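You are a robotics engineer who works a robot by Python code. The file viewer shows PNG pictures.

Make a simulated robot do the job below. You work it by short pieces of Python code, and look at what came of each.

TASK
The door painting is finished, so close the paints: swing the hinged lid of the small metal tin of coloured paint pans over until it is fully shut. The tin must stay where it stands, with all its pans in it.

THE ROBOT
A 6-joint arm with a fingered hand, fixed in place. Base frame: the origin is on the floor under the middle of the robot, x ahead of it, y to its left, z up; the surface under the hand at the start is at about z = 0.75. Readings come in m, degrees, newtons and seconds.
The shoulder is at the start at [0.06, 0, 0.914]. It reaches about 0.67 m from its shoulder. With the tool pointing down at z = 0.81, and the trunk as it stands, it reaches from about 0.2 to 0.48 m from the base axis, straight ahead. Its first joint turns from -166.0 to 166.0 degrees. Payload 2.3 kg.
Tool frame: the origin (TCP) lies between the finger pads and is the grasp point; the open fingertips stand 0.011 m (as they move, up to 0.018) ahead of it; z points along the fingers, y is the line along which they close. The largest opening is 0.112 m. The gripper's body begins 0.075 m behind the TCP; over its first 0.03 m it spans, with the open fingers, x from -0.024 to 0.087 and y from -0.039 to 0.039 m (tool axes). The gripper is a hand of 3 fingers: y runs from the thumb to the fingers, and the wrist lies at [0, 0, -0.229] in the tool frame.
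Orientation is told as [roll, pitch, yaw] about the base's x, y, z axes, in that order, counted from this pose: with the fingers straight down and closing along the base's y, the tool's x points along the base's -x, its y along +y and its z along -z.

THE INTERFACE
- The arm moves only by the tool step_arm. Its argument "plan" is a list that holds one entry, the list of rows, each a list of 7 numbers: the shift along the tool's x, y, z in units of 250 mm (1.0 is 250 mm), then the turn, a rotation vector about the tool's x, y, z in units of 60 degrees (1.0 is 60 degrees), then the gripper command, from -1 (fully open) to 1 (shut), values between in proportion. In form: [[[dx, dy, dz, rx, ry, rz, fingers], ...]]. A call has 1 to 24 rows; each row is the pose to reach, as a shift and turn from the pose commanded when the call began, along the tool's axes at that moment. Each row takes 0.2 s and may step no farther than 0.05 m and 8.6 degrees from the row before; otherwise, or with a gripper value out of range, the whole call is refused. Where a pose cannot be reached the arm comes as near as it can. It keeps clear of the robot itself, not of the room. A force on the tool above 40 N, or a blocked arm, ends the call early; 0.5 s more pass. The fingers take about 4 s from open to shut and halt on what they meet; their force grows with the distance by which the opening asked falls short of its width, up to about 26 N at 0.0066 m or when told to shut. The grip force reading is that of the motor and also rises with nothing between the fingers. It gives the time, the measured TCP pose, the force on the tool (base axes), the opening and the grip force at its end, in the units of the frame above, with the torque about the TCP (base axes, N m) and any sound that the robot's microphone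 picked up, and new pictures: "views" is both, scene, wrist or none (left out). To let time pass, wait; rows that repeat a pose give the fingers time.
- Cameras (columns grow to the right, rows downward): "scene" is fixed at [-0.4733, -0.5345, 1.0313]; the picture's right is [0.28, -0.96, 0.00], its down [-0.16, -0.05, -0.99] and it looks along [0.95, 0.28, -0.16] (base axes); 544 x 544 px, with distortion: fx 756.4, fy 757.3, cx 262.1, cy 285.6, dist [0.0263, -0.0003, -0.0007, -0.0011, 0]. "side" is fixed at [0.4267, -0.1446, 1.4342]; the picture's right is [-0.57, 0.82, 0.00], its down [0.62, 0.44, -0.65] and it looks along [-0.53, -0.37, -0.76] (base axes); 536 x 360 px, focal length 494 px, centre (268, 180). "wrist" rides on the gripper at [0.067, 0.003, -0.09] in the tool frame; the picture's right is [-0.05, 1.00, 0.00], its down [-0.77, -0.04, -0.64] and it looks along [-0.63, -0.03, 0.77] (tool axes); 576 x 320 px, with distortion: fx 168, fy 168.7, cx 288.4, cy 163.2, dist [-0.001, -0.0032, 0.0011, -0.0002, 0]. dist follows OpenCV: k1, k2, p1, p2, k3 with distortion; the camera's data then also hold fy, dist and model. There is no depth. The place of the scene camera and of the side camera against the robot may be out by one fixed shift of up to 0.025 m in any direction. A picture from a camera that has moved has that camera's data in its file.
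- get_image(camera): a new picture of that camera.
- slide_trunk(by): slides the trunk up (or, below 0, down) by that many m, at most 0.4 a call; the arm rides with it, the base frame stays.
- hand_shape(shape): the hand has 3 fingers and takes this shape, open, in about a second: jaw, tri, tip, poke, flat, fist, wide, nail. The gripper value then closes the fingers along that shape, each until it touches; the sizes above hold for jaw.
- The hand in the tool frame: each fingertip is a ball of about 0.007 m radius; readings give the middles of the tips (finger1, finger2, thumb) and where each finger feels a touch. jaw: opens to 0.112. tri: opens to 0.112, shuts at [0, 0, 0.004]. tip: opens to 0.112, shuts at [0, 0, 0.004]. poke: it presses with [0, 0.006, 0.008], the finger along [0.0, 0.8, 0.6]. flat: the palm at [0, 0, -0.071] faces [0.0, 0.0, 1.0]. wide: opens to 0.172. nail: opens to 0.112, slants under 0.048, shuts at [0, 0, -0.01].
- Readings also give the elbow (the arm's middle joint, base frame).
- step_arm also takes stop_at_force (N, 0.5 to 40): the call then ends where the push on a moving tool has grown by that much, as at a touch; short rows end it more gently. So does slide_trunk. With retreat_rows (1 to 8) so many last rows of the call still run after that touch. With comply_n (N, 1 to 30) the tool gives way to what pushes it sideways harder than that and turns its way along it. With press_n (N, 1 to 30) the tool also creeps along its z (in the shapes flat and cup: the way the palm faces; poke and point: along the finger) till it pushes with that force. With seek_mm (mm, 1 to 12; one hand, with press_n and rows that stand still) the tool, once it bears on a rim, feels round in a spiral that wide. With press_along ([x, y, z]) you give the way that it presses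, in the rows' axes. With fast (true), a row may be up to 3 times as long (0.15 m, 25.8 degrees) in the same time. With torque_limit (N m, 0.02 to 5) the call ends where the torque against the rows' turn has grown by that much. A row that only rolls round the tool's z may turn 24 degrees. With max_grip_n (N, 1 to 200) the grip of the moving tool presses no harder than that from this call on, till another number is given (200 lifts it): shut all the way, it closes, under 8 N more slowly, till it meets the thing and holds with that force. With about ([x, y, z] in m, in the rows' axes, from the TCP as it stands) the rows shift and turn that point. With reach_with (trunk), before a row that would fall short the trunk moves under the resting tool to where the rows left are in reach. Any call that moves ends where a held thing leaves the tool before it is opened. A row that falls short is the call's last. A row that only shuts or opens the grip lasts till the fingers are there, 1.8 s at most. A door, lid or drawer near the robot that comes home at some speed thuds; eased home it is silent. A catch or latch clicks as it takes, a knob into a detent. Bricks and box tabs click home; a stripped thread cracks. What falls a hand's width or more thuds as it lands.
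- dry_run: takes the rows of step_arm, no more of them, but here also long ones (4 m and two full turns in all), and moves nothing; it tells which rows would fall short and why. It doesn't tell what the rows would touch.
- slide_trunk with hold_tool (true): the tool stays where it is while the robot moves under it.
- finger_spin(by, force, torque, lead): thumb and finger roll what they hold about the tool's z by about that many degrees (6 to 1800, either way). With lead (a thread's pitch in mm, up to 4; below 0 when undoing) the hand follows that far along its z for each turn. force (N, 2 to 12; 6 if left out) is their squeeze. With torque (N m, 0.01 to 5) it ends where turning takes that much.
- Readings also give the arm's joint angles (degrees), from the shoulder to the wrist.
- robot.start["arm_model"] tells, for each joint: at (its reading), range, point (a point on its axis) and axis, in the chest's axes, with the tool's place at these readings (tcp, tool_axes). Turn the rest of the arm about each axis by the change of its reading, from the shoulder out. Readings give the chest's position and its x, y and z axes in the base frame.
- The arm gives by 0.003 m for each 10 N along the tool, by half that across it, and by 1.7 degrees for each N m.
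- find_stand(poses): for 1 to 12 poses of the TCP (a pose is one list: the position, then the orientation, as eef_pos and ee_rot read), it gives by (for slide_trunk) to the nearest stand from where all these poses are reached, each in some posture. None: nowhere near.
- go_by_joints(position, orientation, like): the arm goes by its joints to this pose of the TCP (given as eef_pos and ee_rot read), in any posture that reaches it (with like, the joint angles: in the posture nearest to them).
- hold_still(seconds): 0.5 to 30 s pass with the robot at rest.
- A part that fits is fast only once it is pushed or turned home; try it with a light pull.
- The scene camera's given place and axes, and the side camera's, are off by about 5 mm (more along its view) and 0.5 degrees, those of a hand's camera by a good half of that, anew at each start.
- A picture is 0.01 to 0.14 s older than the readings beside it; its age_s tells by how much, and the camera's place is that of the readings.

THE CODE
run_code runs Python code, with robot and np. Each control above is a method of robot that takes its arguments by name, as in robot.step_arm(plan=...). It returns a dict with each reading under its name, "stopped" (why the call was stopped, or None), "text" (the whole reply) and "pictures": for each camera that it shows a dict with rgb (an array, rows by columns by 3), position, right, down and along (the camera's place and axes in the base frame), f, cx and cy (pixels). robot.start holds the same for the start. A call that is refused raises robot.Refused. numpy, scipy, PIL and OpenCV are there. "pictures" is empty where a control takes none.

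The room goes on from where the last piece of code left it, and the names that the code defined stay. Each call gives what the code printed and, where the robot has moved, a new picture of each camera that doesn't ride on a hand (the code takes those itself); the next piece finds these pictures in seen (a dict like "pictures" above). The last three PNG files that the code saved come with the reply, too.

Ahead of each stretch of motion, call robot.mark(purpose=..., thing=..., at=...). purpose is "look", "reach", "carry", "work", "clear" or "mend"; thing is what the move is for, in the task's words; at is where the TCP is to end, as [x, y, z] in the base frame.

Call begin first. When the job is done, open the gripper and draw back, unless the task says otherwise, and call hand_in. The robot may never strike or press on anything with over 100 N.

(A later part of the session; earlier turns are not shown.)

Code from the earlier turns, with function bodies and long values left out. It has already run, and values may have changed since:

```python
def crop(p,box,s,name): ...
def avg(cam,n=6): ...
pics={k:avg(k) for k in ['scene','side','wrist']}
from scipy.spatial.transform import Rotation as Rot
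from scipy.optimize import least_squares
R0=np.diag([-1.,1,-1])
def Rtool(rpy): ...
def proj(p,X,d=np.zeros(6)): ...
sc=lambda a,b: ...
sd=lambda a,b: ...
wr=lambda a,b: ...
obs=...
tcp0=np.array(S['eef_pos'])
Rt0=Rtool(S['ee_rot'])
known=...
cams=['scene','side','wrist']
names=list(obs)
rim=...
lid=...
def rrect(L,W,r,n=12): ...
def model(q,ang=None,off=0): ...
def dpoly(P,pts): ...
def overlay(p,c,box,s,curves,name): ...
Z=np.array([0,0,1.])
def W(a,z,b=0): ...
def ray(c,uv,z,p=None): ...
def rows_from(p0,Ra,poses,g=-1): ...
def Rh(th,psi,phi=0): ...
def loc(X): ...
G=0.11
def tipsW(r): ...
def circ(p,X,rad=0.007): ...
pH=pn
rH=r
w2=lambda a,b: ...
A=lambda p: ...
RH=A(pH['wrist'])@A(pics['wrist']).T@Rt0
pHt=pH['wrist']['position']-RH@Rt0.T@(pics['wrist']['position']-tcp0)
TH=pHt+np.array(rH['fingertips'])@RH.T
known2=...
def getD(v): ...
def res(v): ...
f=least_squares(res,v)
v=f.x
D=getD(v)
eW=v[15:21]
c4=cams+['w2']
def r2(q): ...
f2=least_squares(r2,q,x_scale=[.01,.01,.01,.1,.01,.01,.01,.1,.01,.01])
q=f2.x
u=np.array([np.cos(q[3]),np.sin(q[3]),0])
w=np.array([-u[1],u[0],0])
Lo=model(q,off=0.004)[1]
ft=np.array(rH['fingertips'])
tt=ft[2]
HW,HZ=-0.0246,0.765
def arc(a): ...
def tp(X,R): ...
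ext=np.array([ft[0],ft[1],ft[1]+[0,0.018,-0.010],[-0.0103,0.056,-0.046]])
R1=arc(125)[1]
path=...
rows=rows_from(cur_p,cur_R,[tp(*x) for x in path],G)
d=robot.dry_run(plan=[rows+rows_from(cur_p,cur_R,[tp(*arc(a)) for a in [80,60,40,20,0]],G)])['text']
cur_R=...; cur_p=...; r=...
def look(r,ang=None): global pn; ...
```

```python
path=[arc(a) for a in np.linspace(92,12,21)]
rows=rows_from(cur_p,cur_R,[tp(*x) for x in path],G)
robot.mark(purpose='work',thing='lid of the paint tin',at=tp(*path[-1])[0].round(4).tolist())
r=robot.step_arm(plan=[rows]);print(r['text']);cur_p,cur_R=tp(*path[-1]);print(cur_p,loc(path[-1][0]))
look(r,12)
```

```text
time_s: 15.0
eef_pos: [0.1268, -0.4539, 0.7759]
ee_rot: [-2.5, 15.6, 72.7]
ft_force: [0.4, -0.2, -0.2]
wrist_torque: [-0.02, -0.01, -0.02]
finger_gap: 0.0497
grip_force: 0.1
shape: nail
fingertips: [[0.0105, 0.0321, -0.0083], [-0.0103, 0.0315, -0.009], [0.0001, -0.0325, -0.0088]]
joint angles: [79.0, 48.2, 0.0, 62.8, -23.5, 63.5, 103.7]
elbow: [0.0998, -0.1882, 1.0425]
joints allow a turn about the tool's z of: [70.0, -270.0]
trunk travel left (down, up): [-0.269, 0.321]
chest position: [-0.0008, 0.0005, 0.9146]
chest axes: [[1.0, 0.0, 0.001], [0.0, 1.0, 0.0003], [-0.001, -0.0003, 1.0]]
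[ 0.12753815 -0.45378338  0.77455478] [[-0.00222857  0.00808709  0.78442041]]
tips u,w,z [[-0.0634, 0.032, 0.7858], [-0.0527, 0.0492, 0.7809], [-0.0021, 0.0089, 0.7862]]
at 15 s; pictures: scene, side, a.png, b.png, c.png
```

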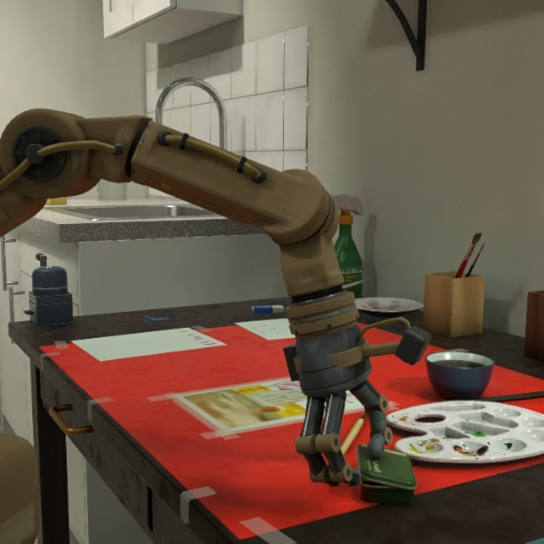

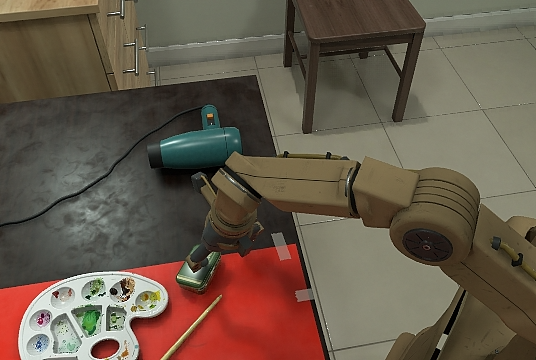

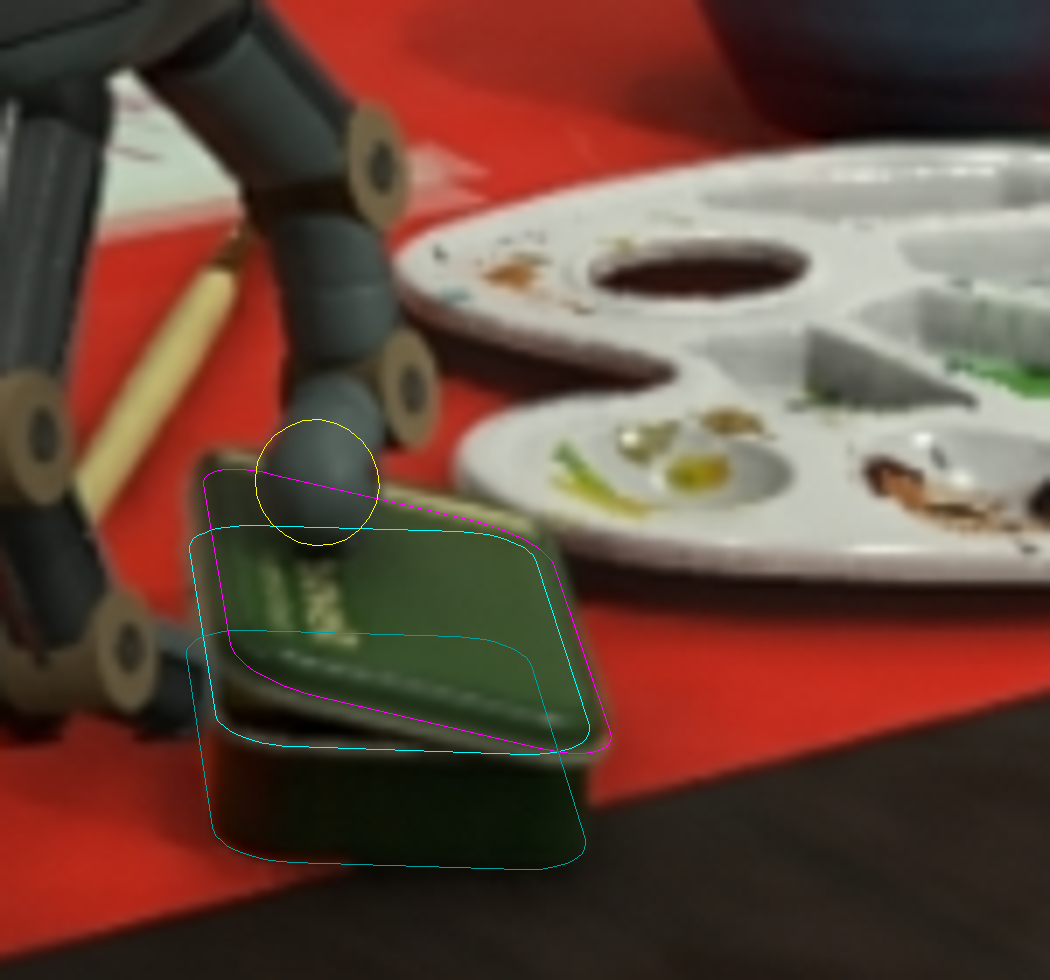

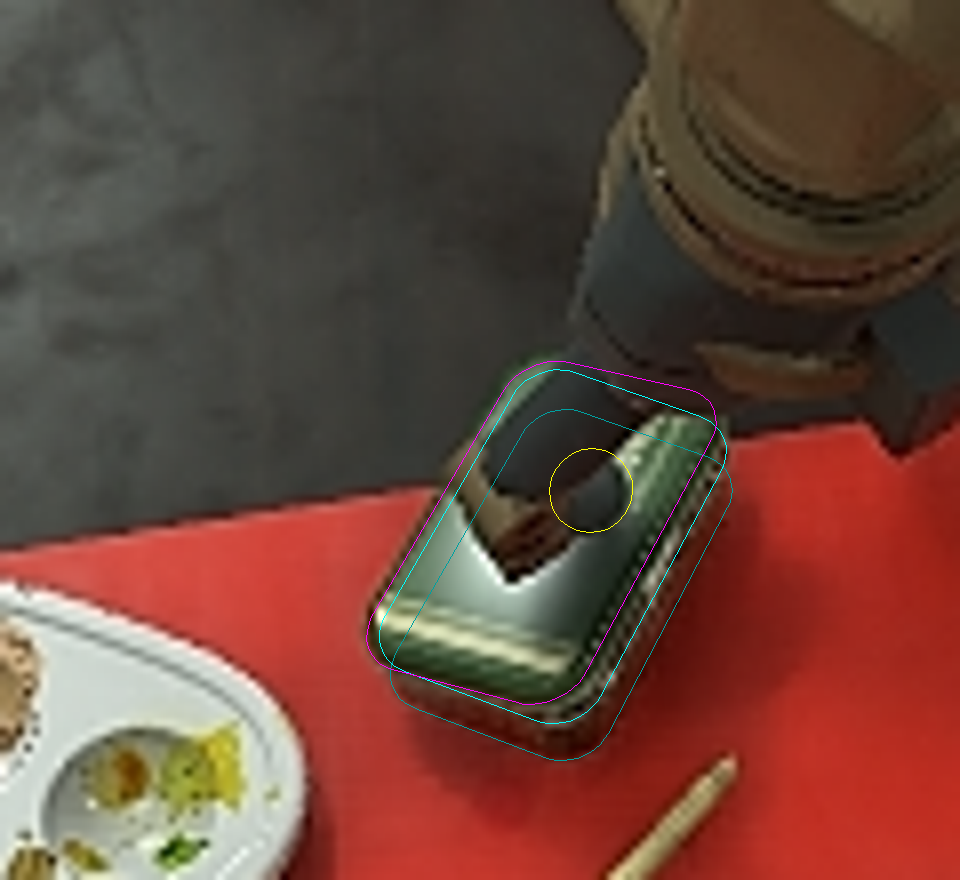

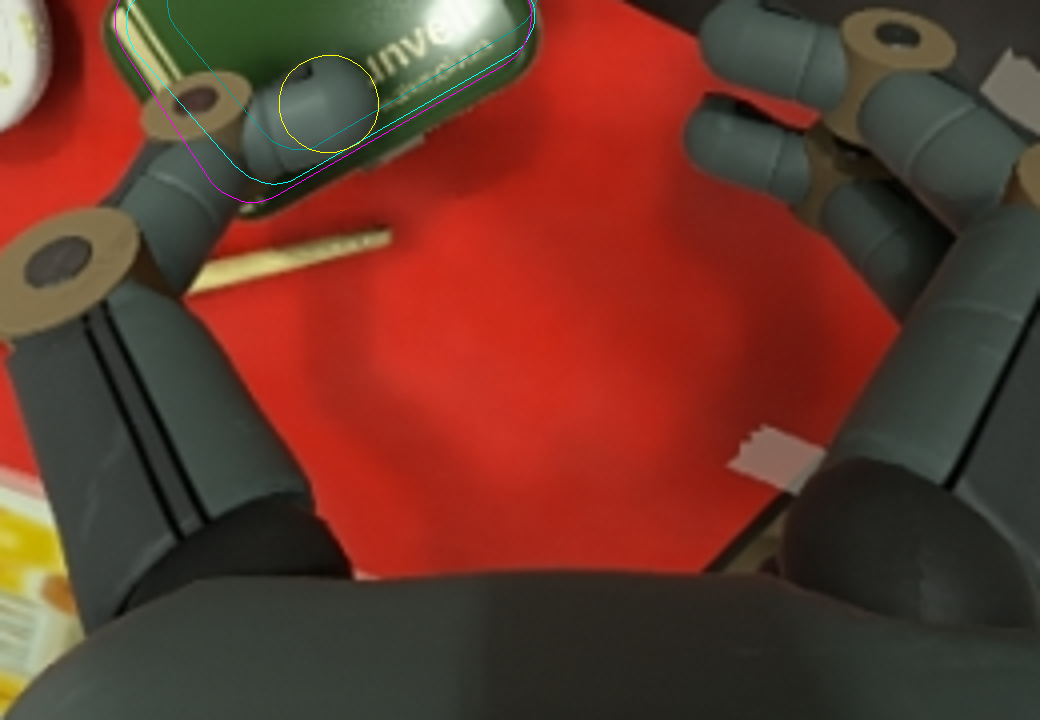

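```python
ps=[(cur_p-Z*0.001*i+w*0.002*min(i/7,1),cur_R) for i in range(1,14)]
robot.mark(purpose='work',thing='lid of the paint tin',at=ps[-3][0].round(4).tolist())
r=robot.step_arm(plan=[rows_from(cur_p,cur_R,ps,G)],stop_at_force=8);print(r['text'])
look(r,0)
crop(pn['scene'],(340,420,440,520),10,'b.png')
```

```text
time_s: 18.7
eef_pos: [0.1256, -0.4508, 0.7676]
ee_rot: [-2.8, 15.9, 72.9]
ft_force: [-0.1, 0.5, 4.6]
wrist_torque: [0.02, -0.11, 0.03]
finger_gap: 0.0496
grip_force: 0.1
shape: nail
fingertips: [[0.0105, 0.0321, -0.0083], [-0.0103, 0.0315, -0.009], [0.0001, -0.0325, -0.0088]]
touch: [-, -, [-0.0048, -0.0279, -0.001]]
joint angles: [79.0, 47.8, 0.0, 66.0, -22.5, 59.7, 105.2]
elbow: [0.0951, -0.1839, 1.0461]
joints allow a turn about the tool's z of: [60.0, -270.0]
trunk travel left (down, up): [-0.269, 0.321]
chest position: [-0.001, 0.0009, 0.9146]
chest axes: [[1.0, 0.0, 0.0012], [0.0, 1.0, -0.0002], [-0.0012, 0.0002, 1.0]]
heard: click
stopped in row 13: the force on the tool changed by as much as was asked; the commanded pose now lies on the row's line, as far along as the tool got
tips u,w,z [[-0.0629, 0.0339, 0.7763], [-0.0522, 0.051, 0.7714], [-0.0016, 0.0109, 0.777]]
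at 19 s; pictures: scene, side, a.png, c.png, b.png
```

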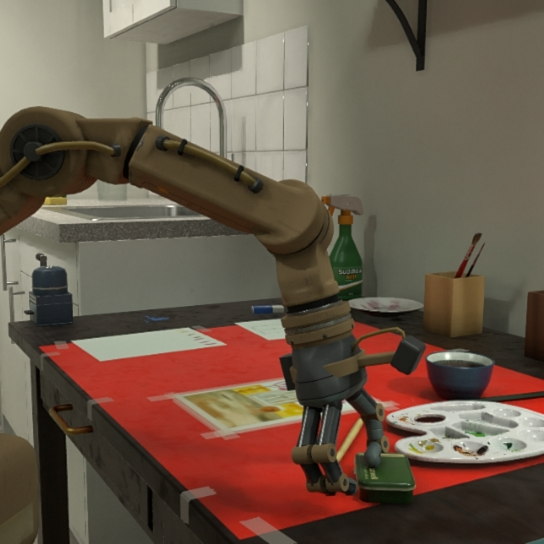

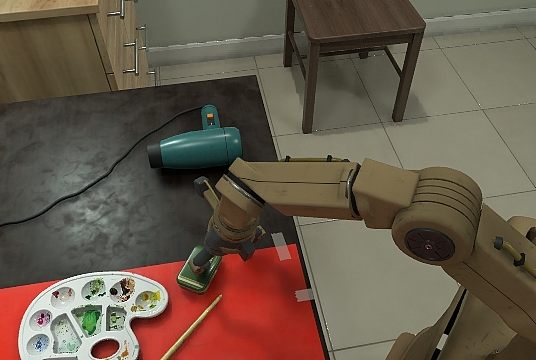

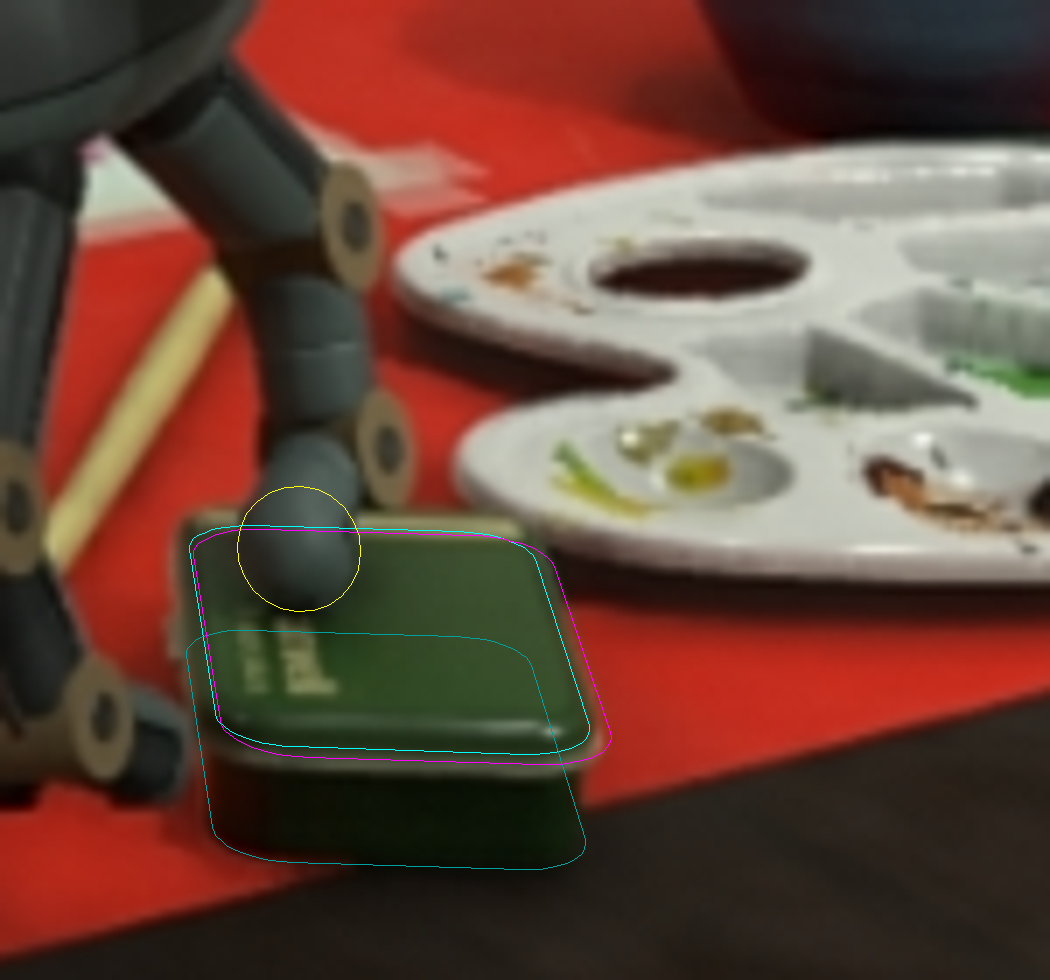

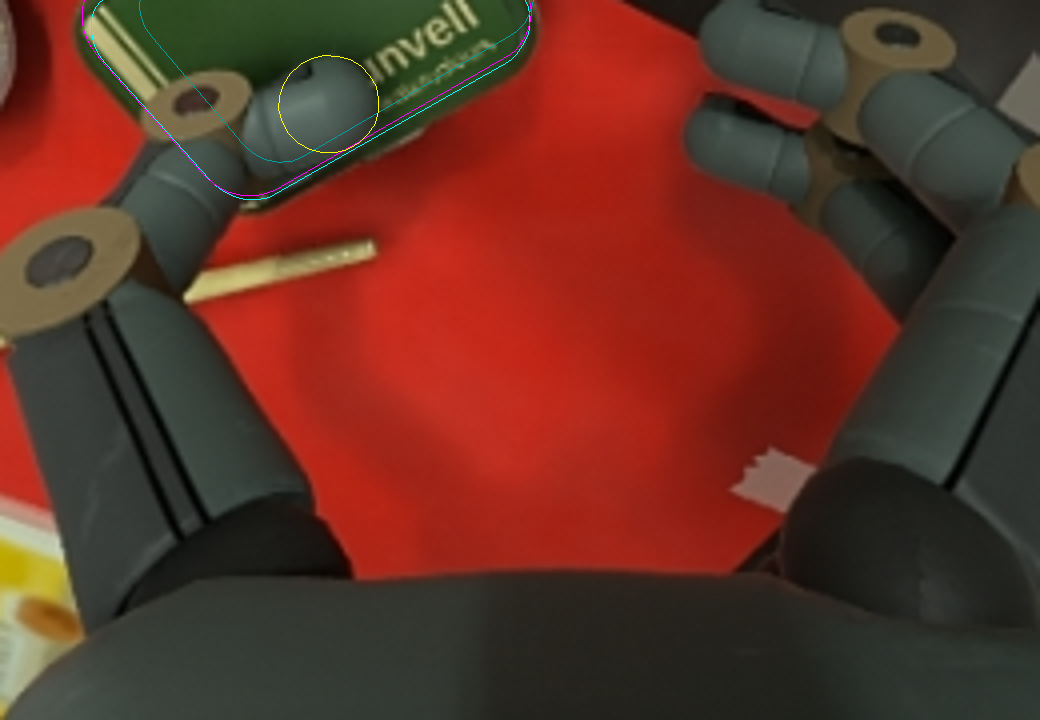

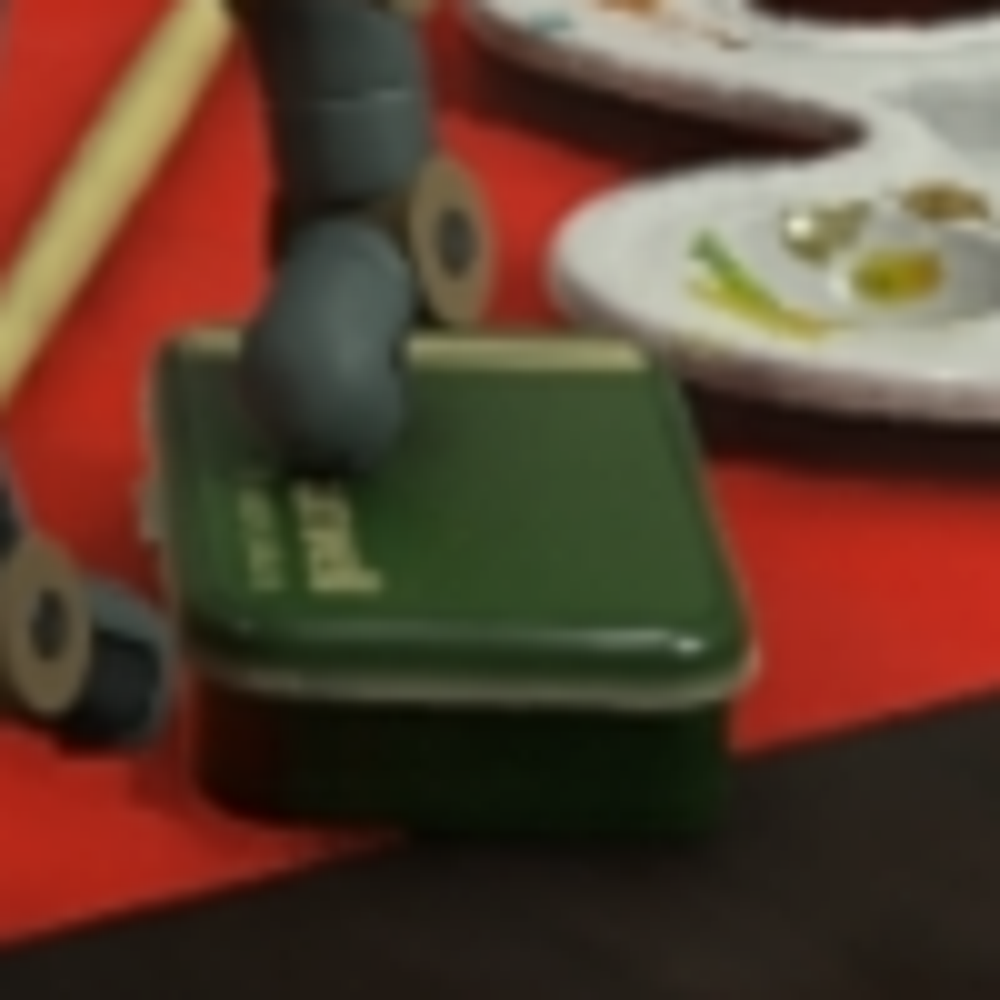

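```python
cur_p=np.array(r['eef_pos'])
dz=[0.004,0.012,0.025,0.043,0.063,0.083,0.10,0.113,0.121,0.125];dw=[0,0,0.002,0.008,0.018,0.03,0.043,0.054,0.062,0.065]
ps=[(cur_p+Z*a+w*b,cur_R) for a,b in zip(dz,dw)]
rows=rows_from(cur_p,cur_R,ps,-1)
for i in range(3):rows[i][6]=G
d=robot.dry_run(plan=[rows])['text'];print(d)
if d.startswith('every'):
    robot.mark(purpose='clear',thing='lid of the paint tin',at=ps[-1][0].round(4).tolist())
    r=robot.step_arm(plan=[rows]);print(r['text'])
pn={k:avg(k,4) for k in cams}
crop(pn['scene'],(340,420,440,520),10,'a.png')
overlay(pn['side'],'side',(130,200,250,310),8,[(model(q)[0],(0,255,255))],'b.png')
crop(pn['wrist'],(150,30,400,230),4,'c.png')
```

```text
every row is in reach
fingertips at the last pose, as now bent (base frame): [[0.079, -0.385, 0.901], [0.085, -0.367, 0.895], [0.143, -0.394, 0.901]]
time_s: 21.0
eef_pos: [0.1117, -0.3868, 0.8922]
ee_rot: [-2.3, 15.5, 73.2]
ft_force: [0.9, 0.0, -0.2]
wrist_torque: [-0.03, 0.03, 0.0]
finger_gap: 0.112
grip_force: 0.0
shape: nail
fingertips: [[0.0103, 0.0628, 0.0039], [-0.0103, 0.0629, 0.0039], [0.0, -0.0645, 0.0047]]
joint angles: [79.2, 23.4, 0.0, 74.7, -28.1, 79.4, 96.3]
elbow: [0.0813, -0.1177, 1.1123]
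joints allow a turn about the tool's z of: [70.0, -270.0]
trunk travel left (down, up): [-0.269, 0.321]
chest position: [-0.0009, 0.0008, 0.9145]
chest axes: [[1.0, 0.0, 0.0011], [0.0, 1.0, -0.0001], [-0.0011, 0.0001, 1.0]]
at 21 s; pictures: scene, side, a.png, b.png, c.png
```

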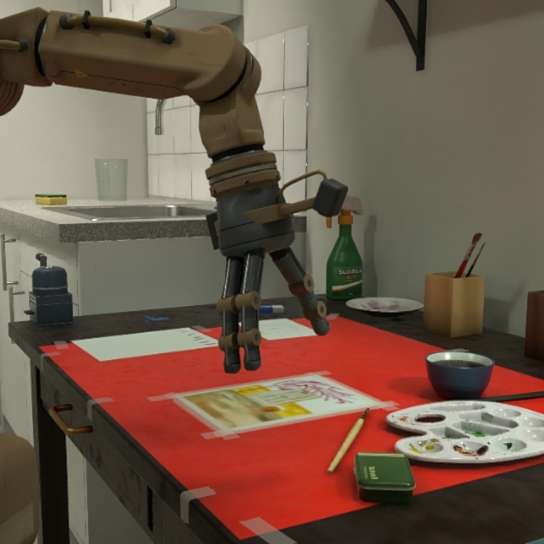

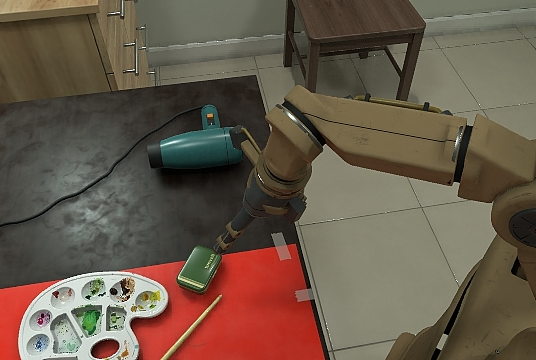

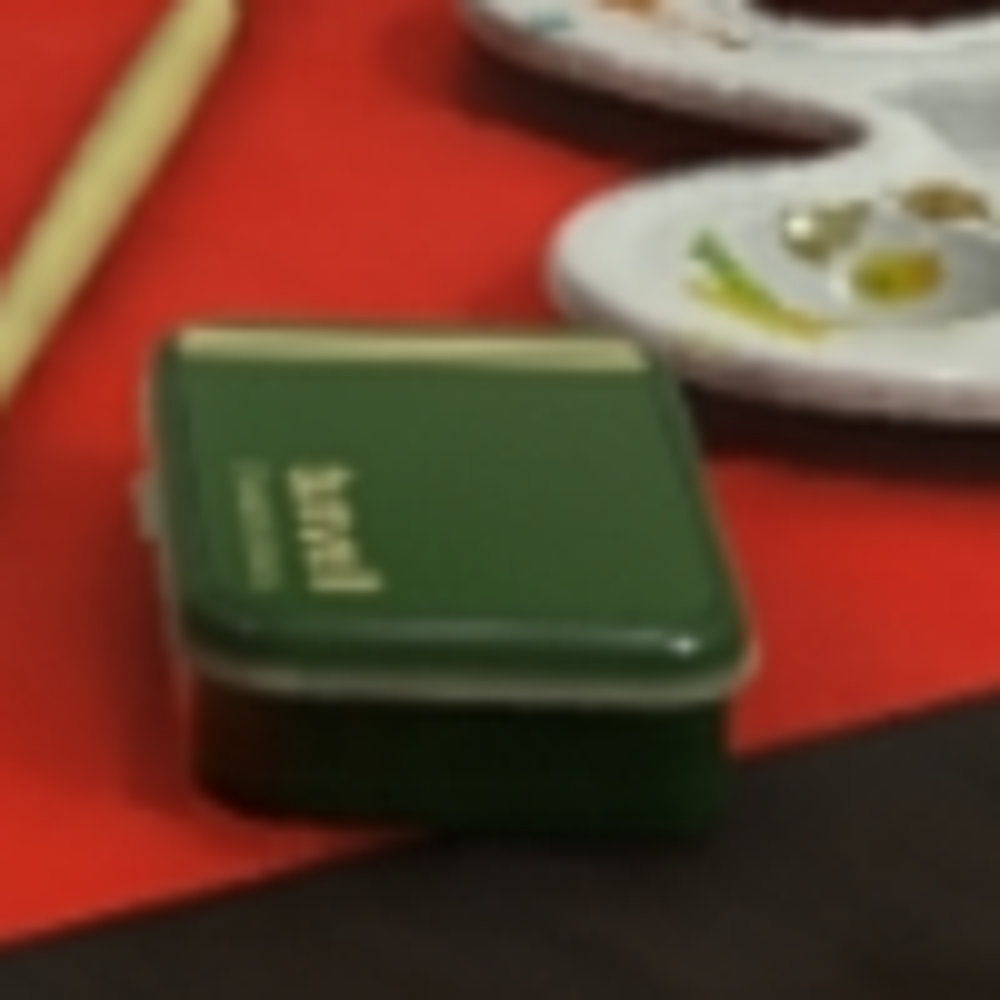

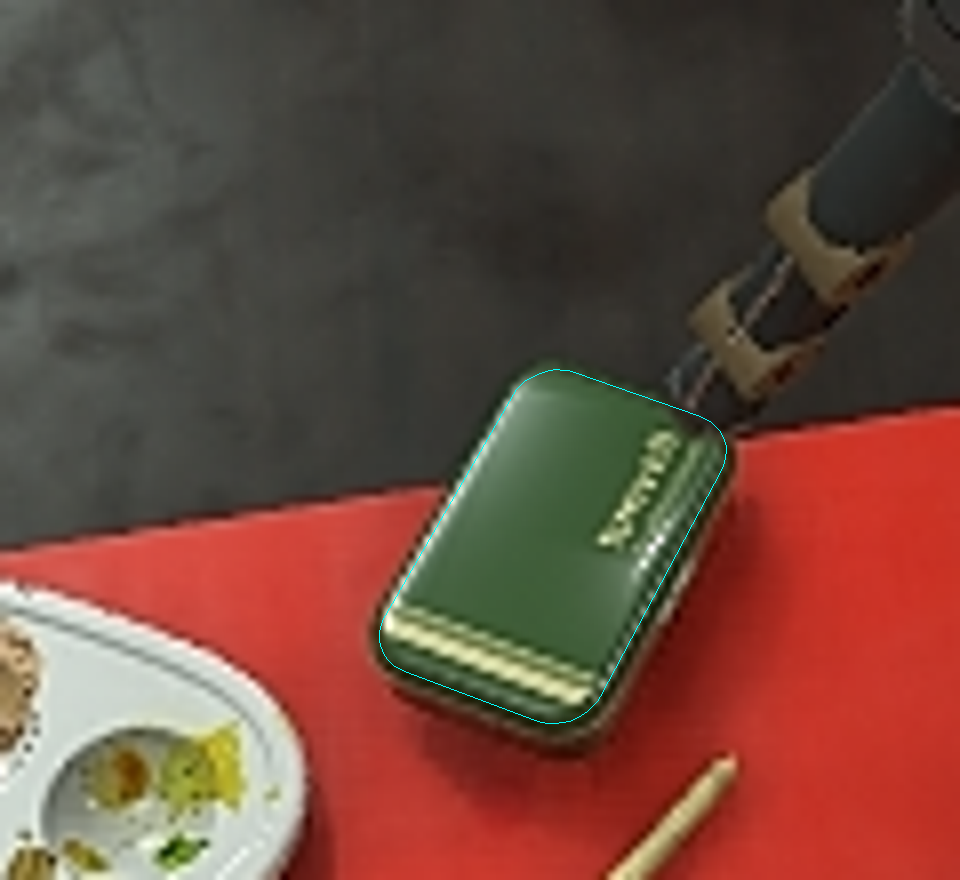

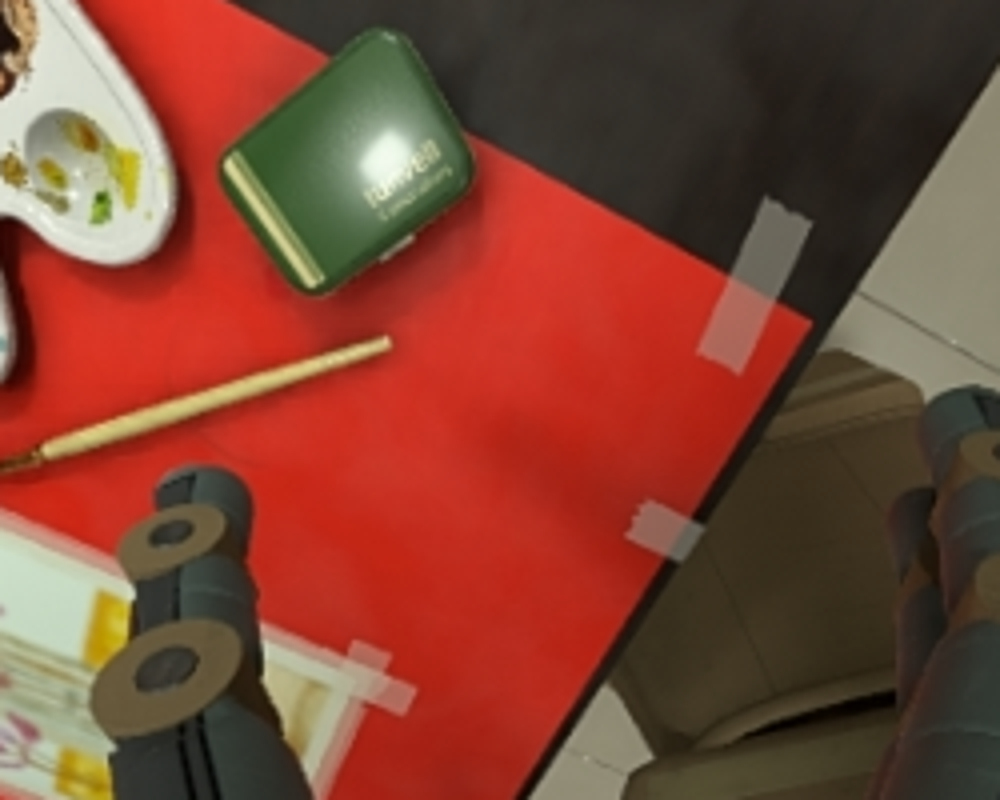

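Request:
hand_in()

```text
Handed in.
```

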